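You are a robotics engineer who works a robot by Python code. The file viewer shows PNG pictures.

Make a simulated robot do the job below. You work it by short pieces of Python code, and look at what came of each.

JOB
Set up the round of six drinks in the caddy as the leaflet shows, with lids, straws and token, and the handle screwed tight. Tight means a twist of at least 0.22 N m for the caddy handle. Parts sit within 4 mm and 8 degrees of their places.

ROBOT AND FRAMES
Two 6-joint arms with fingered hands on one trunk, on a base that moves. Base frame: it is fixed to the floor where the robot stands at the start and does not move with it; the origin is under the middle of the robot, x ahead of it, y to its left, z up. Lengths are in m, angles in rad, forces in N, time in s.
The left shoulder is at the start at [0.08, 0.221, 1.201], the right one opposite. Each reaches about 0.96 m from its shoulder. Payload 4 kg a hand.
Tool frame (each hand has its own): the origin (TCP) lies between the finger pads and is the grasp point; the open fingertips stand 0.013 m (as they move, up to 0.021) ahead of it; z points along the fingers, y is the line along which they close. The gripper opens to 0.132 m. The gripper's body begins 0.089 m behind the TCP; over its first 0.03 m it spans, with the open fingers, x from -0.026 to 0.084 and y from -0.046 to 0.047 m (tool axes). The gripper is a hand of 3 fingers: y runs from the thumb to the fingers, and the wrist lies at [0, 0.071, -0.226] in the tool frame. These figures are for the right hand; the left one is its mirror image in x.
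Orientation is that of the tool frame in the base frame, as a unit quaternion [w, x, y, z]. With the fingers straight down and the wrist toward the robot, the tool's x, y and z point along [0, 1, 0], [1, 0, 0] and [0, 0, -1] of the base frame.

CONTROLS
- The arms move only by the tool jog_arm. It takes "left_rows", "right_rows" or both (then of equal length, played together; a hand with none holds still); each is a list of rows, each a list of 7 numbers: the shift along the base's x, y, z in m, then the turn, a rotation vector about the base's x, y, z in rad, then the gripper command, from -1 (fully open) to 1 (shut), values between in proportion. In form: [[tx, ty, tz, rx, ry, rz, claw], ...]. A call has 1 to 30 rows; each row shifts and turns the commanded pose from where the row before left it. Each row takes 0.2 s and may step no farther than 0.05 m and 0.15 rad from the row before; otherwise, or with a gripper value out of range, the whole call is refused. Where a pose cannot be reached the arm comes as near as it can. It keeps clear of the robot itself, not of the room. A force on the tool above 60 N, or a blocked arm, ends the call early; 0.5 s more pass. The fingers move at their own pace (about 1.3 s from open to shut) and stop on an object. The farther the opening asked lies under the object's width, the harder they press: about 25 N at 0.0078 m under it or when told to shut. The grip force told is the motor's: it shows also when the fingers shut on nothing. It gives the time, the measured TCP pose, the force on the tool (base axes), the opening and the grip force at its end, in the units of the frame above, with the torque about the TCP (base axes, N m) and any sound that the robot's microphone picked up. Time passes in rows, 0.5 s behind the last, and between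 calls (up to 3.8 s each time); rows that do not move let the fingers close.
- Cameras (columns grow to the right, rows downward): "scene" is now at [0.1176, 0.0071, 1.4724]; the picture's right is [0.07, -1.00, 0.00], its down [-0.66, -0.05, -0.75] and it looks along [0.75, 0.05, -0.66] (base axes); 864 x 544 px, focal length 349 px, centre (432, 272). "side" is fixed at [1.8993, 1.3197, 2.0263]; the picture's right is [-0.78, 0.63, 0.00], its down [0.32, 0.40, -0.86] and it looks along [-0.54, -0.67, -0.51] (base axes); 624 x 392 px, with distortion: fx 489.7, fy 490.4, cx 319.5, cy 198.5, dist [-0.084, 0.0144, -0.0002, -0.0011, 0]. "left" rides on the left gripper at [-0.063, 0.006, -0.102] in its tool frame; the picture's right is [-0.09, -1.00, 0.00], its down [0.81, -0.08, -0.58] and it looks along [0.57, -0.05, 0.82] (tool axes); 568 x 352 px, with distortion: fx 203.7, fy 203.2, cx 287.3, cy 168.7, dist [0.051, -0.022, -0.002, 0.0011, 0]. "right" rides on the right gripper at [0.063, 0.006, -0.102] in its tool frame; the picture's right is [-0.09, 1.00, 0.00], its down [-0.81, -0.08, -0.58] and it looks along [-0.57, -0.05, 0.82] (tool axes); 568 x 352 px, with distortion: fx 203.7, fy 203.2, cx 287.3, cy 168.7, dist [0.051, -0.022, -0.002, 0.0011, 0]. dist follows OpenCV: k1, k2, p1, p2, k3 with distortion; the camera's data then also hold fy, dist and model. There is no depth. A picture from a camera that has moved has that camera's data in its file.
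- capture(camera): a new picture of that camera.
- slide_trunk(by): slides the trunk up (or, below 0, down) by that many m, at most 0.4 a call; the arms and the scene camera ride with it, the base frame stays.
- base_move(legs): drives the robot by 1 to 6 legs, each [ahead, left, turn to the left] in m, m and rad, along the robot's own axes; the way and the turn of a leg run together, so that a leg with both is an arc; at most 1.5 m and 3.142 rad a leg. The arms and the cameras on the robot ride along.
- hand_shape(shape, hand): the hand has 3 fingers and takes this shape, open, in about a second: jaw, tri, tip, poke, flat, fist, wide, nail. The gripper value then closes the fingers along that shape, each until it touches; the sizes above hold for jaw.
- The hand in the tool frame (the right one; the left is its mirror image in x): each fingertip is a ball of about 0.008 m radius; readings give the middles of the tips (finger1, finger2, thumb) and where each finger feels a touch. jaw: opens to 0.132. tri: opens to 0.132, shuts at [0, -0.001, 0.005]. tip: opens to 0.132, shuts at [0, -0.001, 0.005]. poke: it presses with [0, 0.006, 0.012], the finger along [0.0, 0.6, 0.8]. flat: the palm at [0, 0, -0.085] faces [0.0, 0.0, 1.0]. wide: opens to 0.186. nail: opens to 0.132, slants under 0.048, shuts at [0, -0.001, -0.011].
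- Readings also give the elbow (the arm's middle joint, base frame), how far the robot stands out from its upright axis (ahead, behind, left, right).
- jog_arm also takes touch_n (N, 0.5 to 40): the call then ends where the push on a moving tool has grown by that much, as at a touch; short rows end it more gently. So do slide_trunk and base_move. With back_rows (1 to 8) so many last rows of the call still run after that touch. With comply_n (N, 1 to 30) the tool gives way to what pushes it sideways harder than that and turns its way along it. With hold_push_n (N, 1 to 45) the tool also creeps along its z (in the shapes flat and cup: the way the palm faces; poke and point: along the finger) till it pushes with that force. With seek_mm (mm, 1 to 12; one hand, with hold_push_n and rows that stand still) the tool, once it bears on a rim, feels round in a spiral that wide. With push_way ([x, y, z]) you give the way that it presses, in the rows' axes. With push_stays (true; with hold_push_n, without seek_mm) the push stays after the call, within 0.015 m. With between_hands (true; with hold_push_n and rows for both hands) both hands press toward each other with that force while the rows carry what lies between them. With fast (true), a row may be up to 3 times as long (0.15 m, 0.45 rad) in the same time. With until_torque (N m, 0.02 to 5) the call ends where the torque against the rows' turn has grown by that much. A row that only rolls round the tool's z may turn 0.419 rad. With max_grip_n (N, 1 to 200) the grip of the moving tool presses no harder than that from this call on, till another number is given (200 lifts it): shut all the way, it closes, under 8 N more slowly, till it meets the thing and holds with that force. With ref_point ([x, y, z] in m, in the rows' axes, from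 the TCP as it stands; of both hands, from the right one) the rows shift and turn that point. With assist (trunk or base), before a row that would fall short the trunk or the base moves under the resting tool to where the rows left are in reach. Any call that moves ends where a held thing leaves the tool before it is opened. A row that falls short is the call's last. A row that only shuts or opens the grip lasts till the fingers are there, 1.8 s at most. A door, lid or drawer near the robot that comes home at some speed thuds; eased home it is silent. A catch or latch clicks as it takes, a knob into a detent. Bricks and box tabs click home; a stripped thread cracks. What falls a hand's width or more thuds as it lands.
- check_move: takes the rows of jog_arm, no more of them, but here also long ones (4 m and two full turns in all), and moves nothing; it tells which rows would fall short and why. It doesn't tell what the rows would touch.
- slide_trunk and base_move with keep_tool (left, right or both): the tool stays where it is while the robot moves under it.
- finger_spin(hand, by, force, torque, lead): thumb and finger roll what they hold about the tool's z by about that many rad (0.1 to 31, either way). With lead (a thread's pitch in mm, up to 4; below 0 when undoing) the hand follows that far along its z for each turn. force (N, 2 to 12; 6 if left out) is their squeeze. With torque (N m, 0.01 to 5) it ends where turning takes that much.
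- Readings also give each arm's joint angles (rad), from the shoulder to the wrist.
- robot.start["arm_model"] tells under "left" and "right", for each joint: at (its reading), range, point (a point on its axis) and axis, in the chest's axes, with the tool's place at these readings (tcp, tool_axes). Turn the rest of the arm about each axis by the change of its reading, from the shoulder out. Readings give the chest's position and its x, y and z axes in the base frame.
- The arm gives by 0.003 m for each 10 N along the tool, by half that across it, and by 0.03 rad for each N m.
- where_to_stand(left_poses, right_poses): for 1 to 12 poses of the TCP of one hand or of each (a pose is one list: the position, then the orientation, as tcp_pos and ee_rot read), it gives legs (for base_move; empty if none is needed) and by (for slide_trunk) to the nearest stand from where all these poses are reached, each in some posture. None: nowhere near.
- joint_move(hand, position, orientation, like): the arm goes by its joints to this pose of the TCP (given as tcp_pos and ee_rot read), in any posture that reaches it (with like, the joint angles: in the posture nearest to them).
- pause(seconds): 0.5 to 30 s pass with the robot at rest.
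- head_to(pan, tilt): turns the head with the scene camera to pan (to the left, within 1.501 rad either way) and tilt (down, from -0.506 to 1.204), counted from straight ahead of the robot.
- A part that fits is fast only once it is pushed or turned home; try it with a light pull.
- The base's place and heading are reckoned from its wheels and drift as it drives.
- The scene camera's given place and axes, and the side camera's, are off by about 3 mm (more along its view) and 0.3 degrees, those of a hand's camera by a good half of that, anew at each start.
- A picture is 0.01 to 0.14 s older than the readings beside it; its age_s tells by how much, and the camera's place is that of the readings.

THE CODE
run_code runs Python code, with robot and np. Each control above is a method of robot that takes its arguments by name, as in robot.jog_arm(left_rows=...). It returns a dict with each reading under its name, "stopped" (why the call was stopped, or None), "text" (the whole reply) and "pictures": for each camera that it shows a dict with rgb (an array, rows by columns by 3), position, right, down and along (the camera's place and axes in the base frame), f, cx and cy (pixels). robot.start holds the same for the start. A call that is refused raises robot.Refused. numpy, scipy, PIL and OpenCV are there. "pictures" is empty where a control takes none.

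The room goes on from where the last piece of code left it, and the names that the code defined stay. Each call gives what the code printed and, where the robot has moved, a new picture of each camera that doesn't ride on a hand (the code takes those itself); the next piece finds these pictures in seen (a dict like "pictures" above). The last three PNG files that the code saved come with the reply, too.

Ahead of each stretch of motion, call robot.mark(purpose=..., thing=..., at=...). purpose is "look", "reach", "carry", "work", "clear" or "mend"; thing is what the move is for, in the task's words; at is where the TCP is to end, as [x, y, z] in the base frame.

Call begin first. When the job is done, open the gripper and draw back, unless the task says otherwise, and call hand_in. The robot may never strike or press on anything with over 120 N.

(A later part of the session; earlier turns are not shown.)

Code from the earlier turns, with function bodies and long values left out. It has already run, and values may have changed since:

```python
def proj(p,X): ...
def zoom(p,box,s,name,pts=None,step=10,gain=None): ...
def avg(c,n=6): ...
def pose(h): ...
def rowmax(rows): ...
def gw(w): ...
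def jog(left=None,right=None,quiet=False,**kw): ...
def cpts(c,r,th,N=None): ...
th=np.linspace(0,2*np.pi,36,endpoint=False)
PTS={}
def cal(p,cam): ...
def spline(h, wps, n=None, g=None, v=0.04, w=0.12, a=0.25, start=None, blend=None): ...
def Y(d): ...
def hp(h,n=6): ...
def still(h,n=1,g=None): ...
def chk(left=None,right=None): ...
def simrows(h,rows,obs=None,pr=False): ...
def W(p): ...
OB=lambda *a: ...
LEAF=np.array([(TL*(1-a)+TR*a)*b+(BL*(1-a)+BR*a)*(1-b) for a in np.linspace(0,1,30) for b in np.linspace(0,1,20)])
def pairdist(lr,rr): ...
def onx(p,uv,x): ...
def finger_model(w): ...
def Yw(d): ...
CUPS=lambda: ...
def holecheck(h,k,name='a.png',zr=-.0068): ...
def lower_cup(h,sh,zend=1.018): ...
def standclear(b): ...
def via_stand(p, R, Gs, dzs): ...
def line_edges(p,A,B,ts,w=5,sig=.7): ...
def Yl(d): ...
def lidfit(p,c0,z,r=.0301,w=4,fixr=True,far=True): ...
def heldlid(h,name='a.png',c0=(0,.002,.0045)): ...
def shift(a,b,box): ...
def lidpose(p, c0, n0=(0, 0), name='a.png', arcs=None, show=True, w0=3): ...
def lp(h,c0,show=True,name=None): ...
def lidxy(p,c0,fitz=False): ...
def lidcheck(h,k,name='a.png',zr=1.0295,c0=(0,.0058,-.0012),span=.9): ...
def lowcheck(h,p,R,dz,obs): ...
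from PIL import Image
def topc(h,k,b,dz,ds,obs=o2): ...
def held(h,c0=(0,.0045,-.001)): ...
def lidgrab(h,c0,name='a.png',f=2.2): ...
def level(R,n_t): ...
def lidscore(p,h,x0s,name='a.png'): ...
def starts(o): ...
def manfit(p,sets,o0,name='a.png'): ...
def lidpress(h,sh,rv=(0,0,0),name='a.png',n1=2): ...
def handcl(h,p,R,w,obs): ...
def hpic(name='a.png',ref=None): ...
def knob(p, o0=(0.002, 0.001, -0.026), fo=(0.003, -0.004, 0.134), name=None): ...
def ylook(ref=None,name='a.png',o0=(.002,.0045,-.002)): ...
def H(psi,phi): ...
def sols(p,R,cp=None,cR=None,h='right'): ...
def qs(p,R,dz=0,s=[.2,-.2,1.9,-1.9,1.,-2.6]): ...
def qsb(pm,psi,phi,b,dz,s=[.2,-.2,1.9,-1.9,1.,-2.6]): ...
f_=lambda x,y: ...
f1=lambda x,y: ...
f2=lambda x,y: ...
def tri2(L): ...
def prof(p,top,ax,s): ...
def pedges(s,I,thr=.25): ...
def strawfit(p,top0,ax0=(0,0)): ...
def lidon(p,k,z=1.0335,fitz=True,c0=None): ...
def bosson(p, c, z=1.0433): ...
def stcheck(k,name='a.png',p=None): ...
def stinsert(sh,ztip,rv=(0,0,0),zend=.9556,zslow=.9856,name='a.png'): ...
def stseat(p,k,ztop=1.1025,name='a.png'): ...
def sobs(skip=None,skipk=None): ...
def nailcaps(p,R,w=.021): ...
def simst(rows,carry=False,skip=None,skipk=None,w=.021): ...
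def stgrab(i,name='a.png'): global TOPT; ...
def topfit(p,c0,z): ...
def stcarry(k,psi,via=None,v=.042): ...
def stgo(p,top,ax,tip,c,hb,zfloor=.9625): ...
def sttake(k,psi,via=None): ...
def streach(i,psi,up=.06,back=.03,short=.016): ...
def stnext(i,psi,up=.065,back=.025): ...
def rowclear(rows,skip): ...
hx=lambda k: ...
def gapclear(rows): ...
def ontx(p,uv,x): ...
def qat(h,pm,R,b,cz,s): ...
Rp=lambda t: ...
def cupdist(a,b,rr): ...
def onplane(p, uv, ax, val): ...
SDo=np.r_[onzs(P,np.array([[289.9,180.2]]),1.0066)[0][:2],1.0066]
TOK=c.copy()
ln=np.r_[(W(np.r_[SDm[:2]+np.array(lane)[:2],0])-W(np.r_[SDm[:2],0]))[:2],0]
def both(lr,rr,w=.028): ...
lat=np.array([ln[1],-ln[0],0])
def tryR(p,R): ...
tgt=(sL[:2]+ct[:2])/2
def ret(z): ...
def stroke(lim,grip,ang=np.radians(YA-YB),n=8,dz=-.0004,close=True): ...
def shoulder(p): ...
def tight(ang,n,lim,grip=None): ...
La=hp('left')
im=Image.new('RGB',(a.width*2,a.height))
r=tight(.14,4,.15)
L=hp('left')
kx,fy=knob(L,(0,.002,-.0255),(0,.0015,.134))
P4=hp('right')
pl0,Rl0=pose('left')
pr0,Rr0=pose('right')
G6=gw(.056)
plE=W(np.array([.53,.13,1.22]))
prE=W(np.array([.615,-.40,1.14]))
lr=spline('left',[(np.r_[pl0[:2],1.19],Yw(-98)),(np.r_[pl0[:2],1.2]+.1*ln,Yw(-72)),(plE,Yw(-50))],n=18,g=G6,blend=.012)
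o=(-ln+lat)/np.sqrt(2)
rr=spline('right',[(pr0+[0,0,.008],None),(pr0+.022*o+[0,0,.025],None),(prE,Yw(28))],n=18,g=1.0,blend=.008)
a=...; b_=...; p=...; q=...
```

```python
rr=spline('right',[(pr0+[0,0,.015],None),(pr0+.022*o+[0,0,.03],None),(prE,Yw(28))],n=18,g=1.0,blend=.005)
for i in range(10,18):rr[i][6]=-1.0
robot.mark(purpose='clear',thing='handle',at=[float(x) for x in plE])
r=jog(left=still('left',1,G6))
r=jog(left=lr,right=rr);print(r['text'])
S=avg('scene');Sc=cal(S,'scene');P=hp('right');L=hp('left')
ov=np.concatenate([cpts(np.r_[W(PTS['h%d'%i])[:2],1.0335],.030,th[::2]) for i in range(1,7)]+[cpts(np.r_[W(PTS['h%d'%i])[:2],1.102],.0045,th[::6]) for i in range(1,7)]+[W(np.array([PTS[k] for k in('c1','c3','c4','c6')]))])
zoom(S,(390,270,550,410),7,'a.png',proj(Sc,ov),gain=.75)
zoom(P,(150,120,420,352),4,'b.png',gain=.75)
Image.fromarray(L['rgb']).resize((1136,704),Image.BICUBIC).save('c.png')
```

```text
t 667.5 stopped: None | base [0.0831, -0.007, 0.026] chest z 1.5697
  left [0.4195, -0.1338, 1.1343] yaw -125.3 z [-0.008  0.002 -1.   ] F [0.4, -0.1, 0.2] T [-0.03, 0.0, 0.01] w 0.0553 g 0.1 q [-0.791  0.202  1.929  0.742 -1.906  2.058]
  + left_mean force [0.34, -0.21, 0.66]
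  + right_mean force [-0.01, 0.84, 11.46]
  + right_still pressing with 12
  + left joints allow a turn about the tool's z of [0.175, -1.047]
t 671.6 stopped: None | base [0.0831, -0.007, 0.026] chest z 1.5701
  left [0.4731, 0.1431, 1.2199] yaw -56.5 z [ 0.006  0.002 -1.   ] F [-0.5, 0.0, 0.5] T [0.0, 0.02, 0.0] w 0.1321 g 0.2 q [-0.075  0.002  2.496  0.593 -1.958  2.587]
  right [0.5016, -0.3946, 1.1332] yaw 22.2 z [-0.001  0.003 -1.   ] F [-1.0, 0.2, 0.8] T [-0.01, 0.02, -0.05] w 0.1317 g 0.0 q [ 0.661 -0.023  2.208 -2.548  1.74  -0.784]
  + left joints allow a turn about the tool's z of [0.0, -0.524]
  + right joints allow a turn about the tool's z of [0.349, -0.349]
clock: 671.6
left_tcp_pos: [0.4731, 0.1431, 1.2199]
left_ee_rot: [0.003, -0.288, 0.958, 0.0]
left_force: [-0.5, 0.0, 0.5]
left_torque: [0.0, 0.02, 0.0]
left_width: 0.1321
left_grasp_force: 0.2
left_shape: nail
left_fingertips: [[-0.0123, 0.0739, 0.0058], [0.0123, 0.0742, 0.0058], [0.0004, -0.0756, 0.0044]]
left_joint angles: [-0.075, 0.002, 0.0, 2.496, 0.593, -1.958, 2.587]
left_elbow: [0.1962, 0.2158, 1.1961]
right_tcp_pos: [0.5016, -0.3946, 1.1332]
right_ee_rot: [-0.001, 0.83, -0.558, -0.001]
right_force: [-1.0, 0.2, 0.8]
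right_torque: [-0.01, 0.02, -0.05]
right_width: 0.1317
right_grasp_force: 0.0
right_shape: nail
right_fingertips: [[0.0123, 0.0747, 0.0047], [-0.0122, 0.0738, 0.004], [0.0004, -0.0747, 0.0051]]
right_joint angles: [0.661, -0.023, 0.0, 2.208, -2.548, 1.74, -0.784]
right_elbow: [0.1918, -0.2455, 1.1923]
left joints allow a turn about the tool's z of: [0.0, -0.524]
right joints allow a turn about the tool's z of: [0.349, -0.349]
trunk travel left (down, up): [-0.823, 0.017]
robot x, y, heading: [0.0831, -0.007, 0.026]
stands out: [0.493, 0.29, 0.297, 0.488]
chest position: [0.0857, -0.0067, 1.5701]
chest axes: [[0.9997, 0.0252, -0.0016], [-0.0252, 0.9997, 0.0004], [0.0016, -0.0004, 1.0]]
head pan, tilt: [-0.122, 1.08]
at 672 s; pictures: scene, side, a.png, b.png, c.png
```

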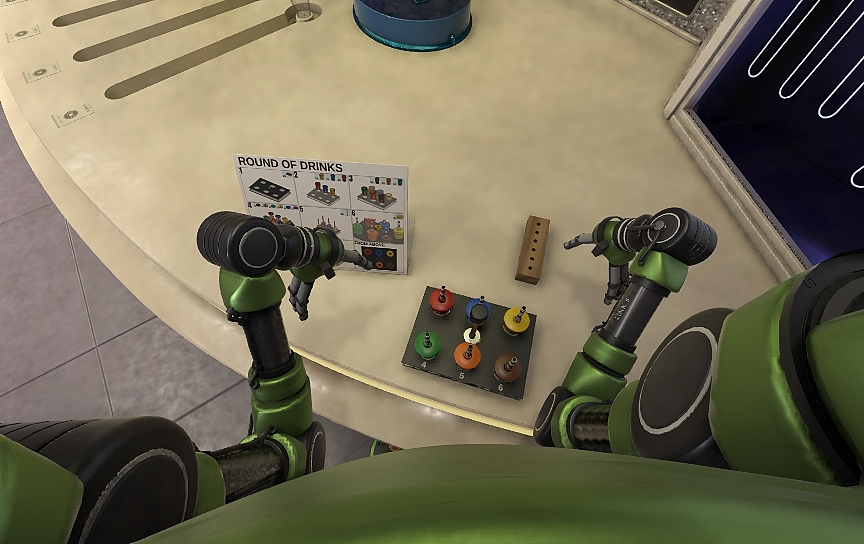

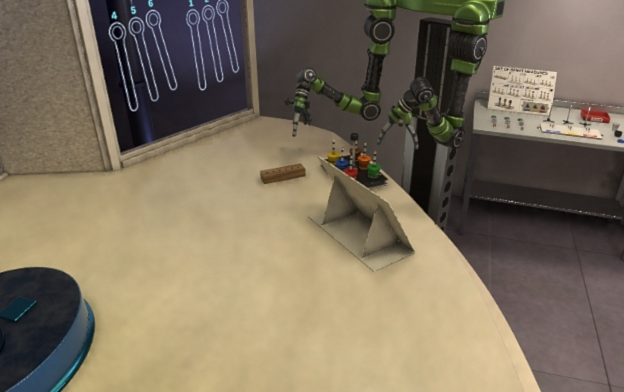

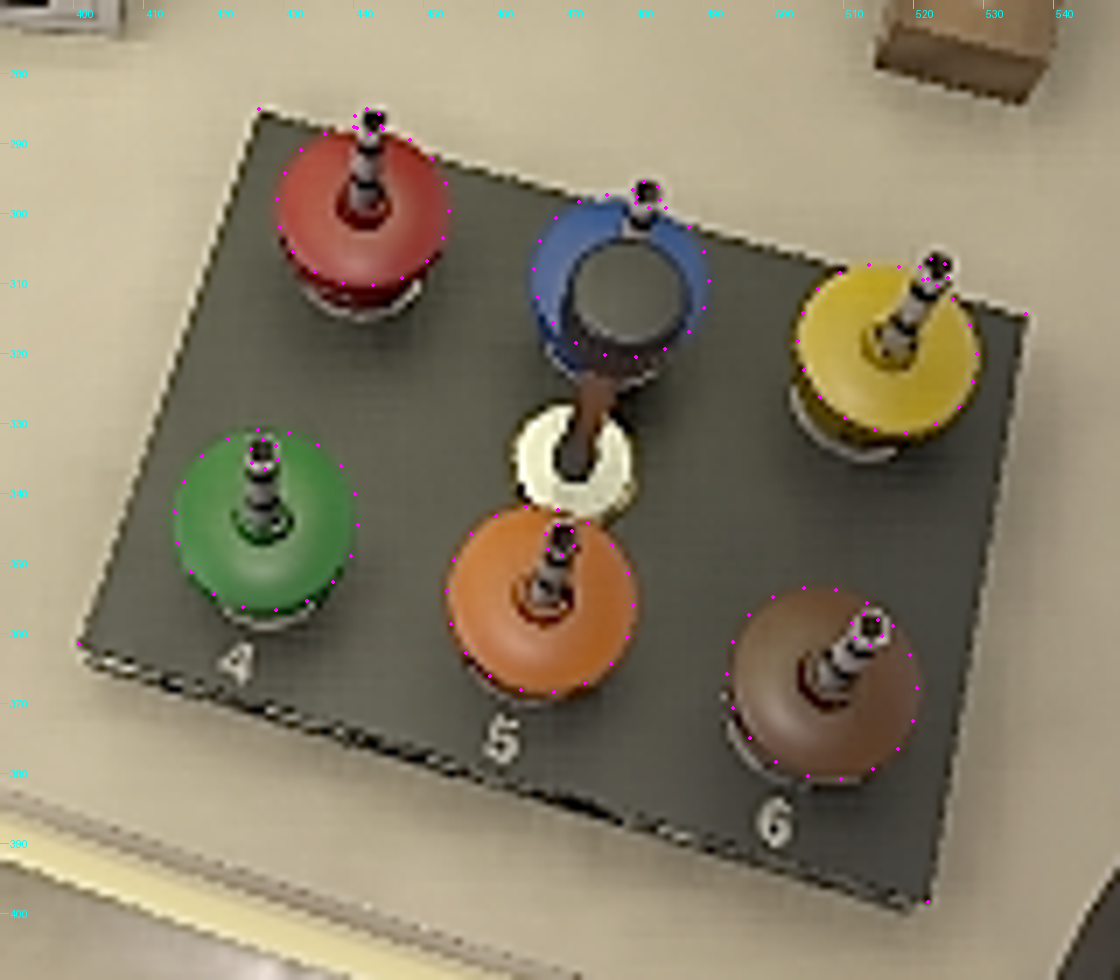

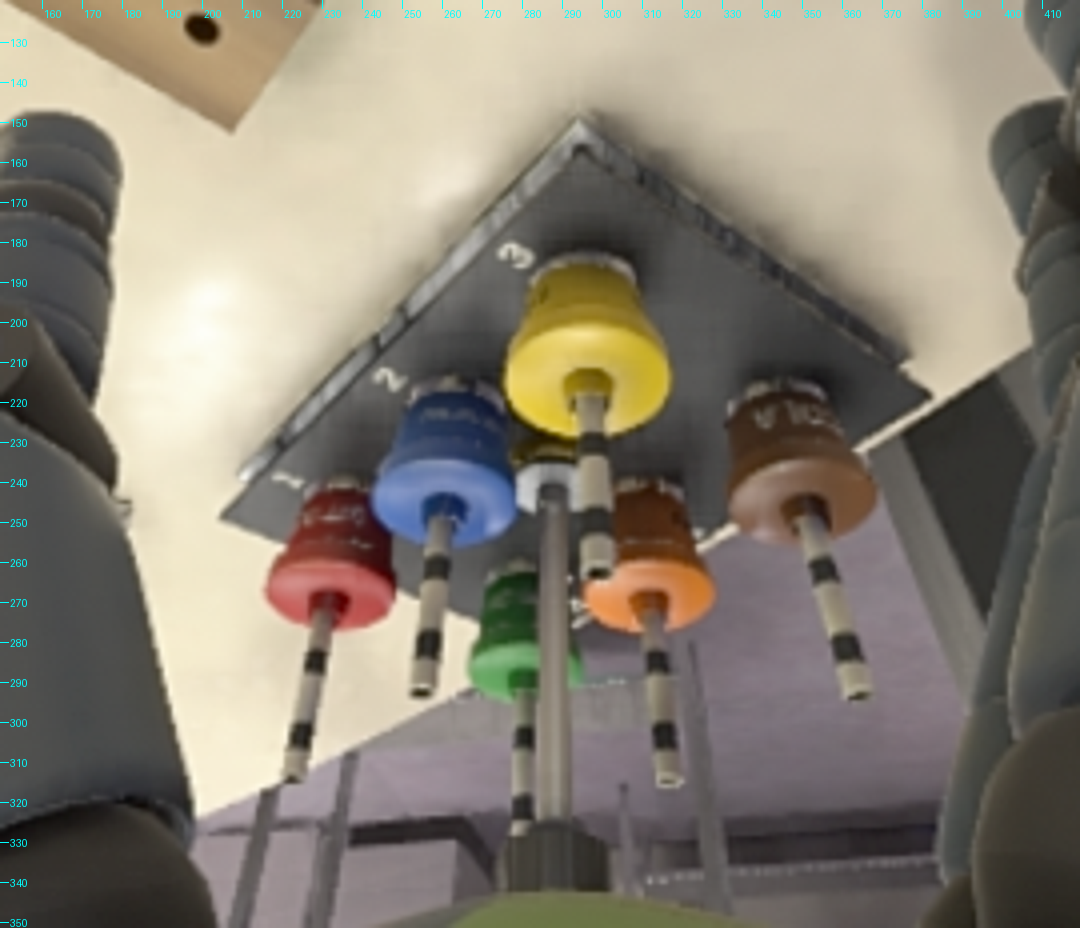

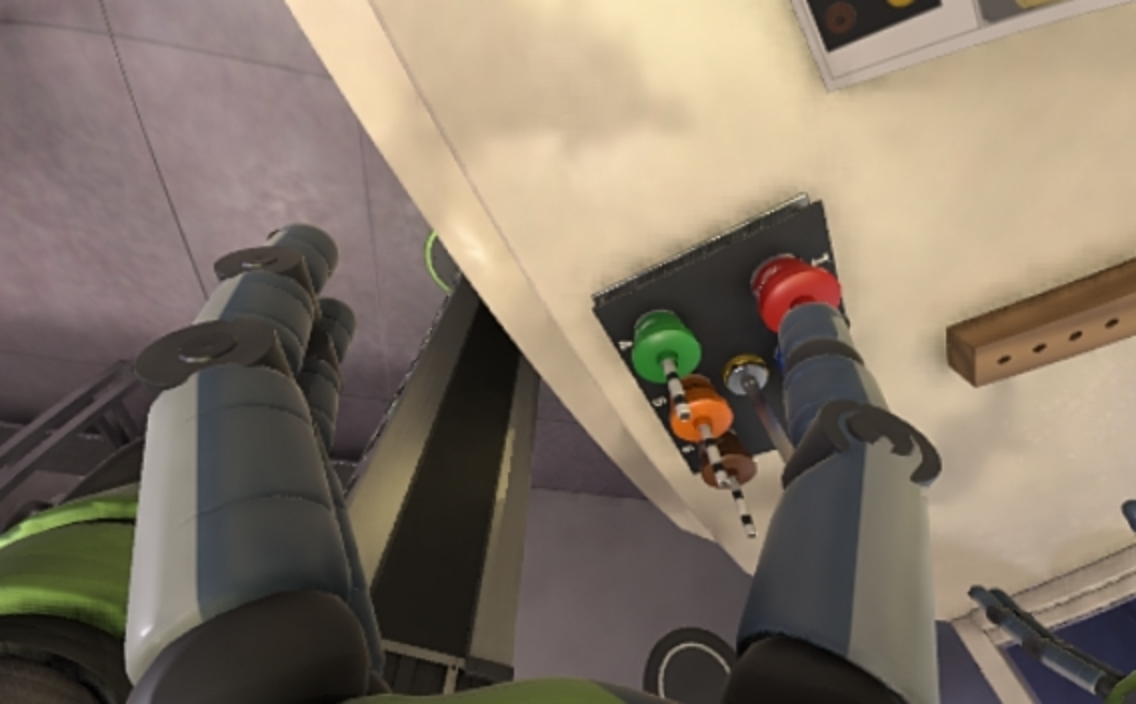

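```python
ov2=np.r_[ov,cpts(TOK,.0224,th[::2]),cpts(np.r_[SDo[:2],1.0],.02,th[::2])]
zoom(P,(205,165,385,340),6,'a.png',proj(P,ov2),gain=.75)
zoom(L,(350,165,400,210),20,'b.png',proj(L,np.r_[cpts(np.r_[tgt,.9933],.0224,th[::2]),cpts(np.r_[tgt,1.0],.02,th[::2])]),gain=.75)
zoom(S,(230,150,415,280),6,'c.png',step=0,gain=.9)
```

```text
at 672 s; pictures: a.png, b.png, c.png
```

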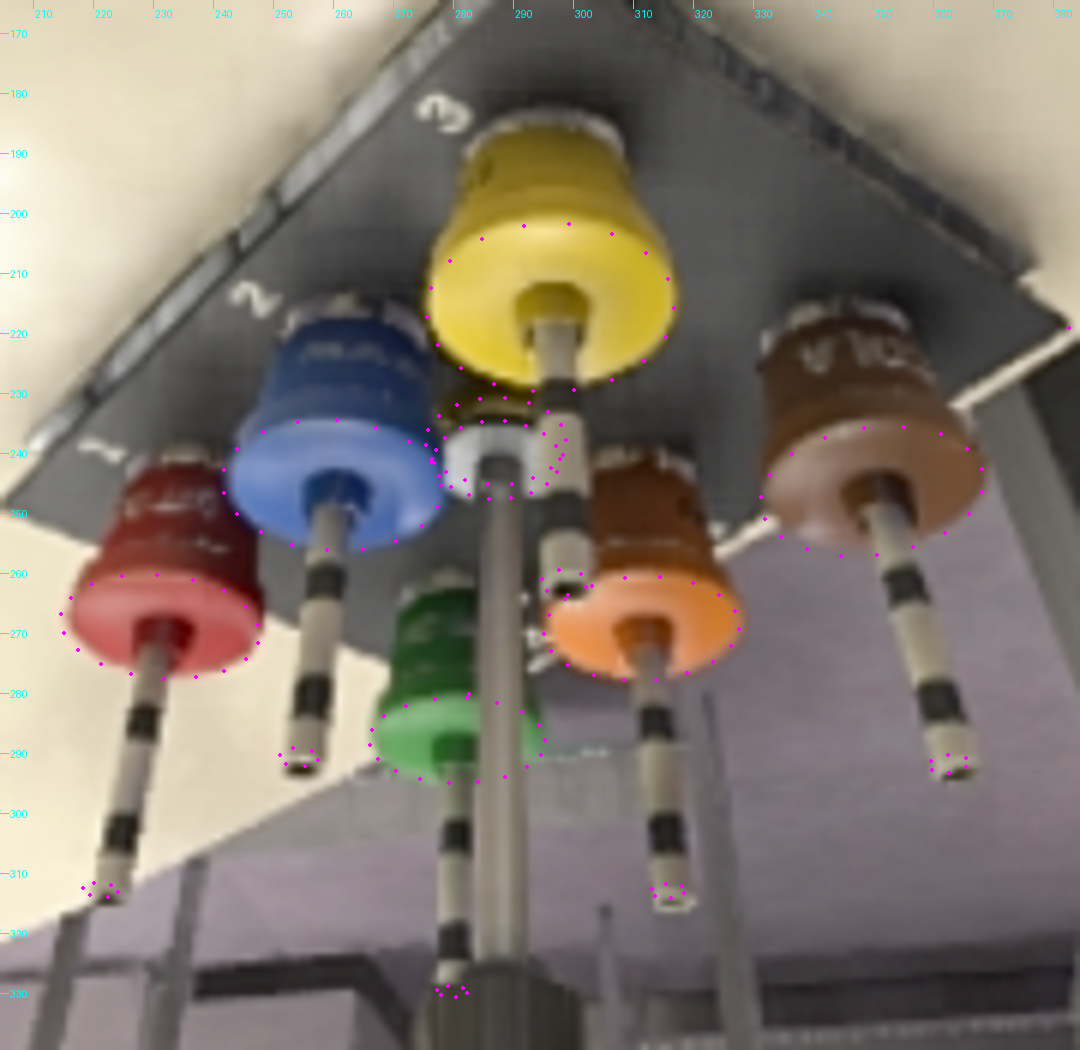

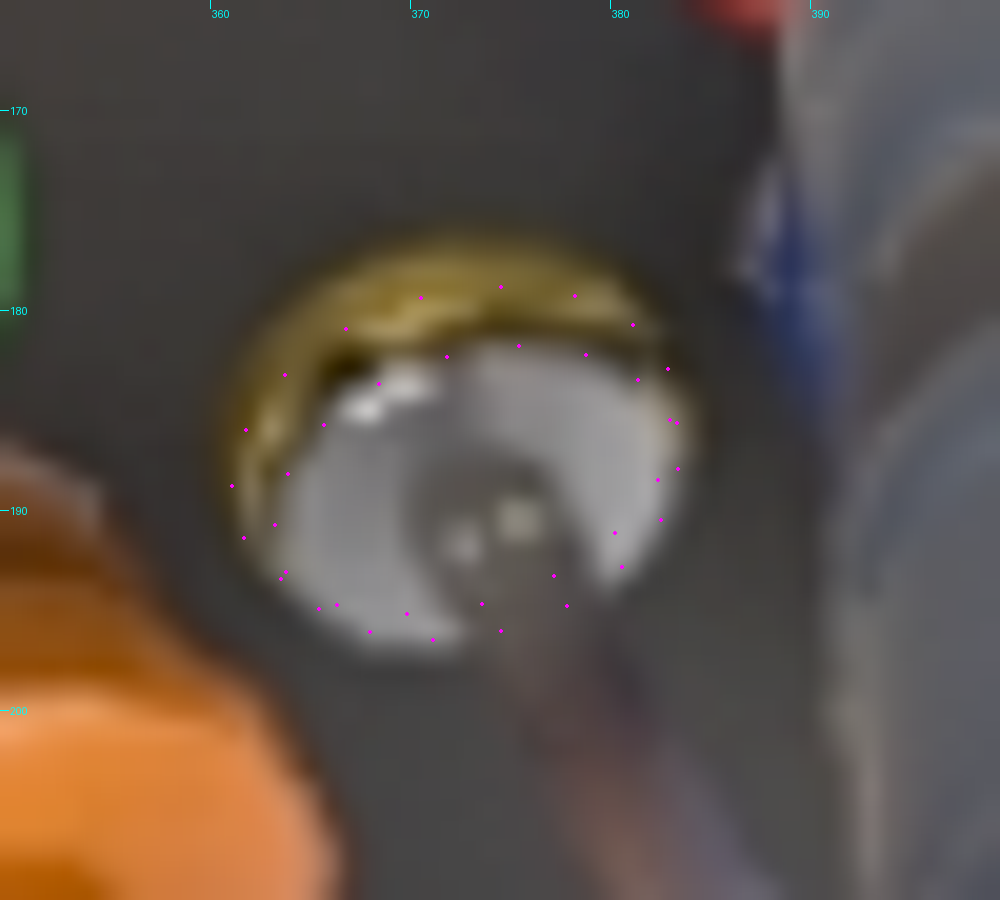

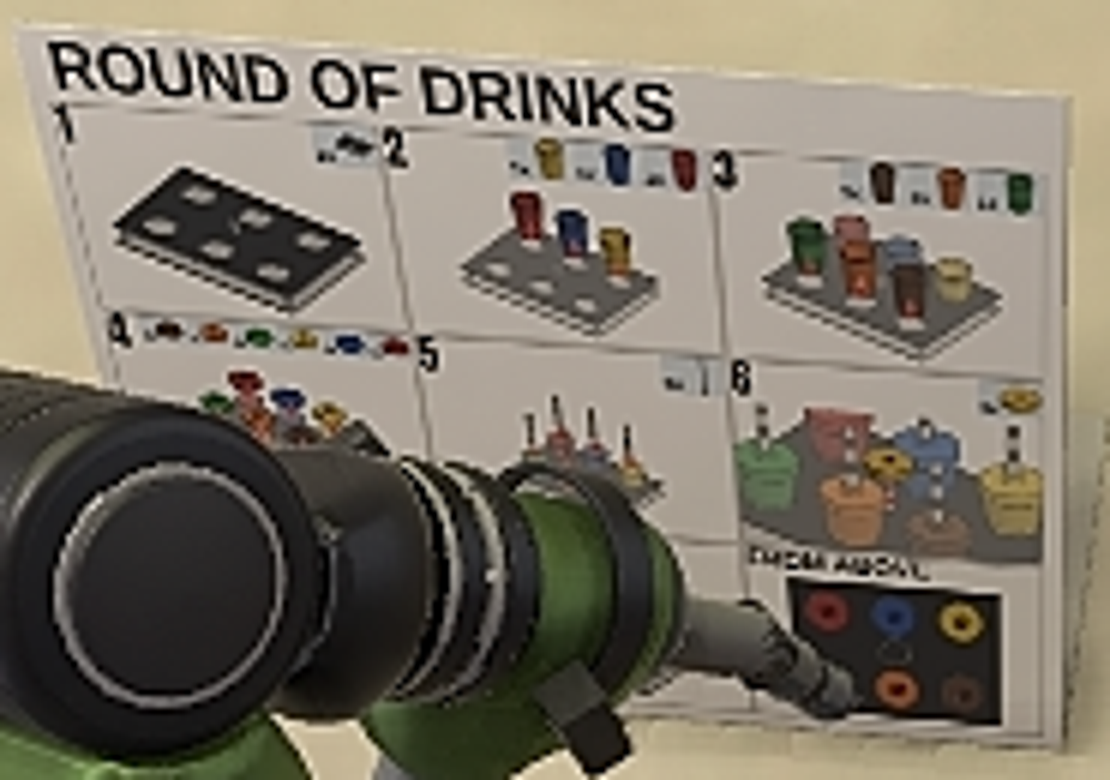

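Request:
hand_in()

```text
Handed in.
```

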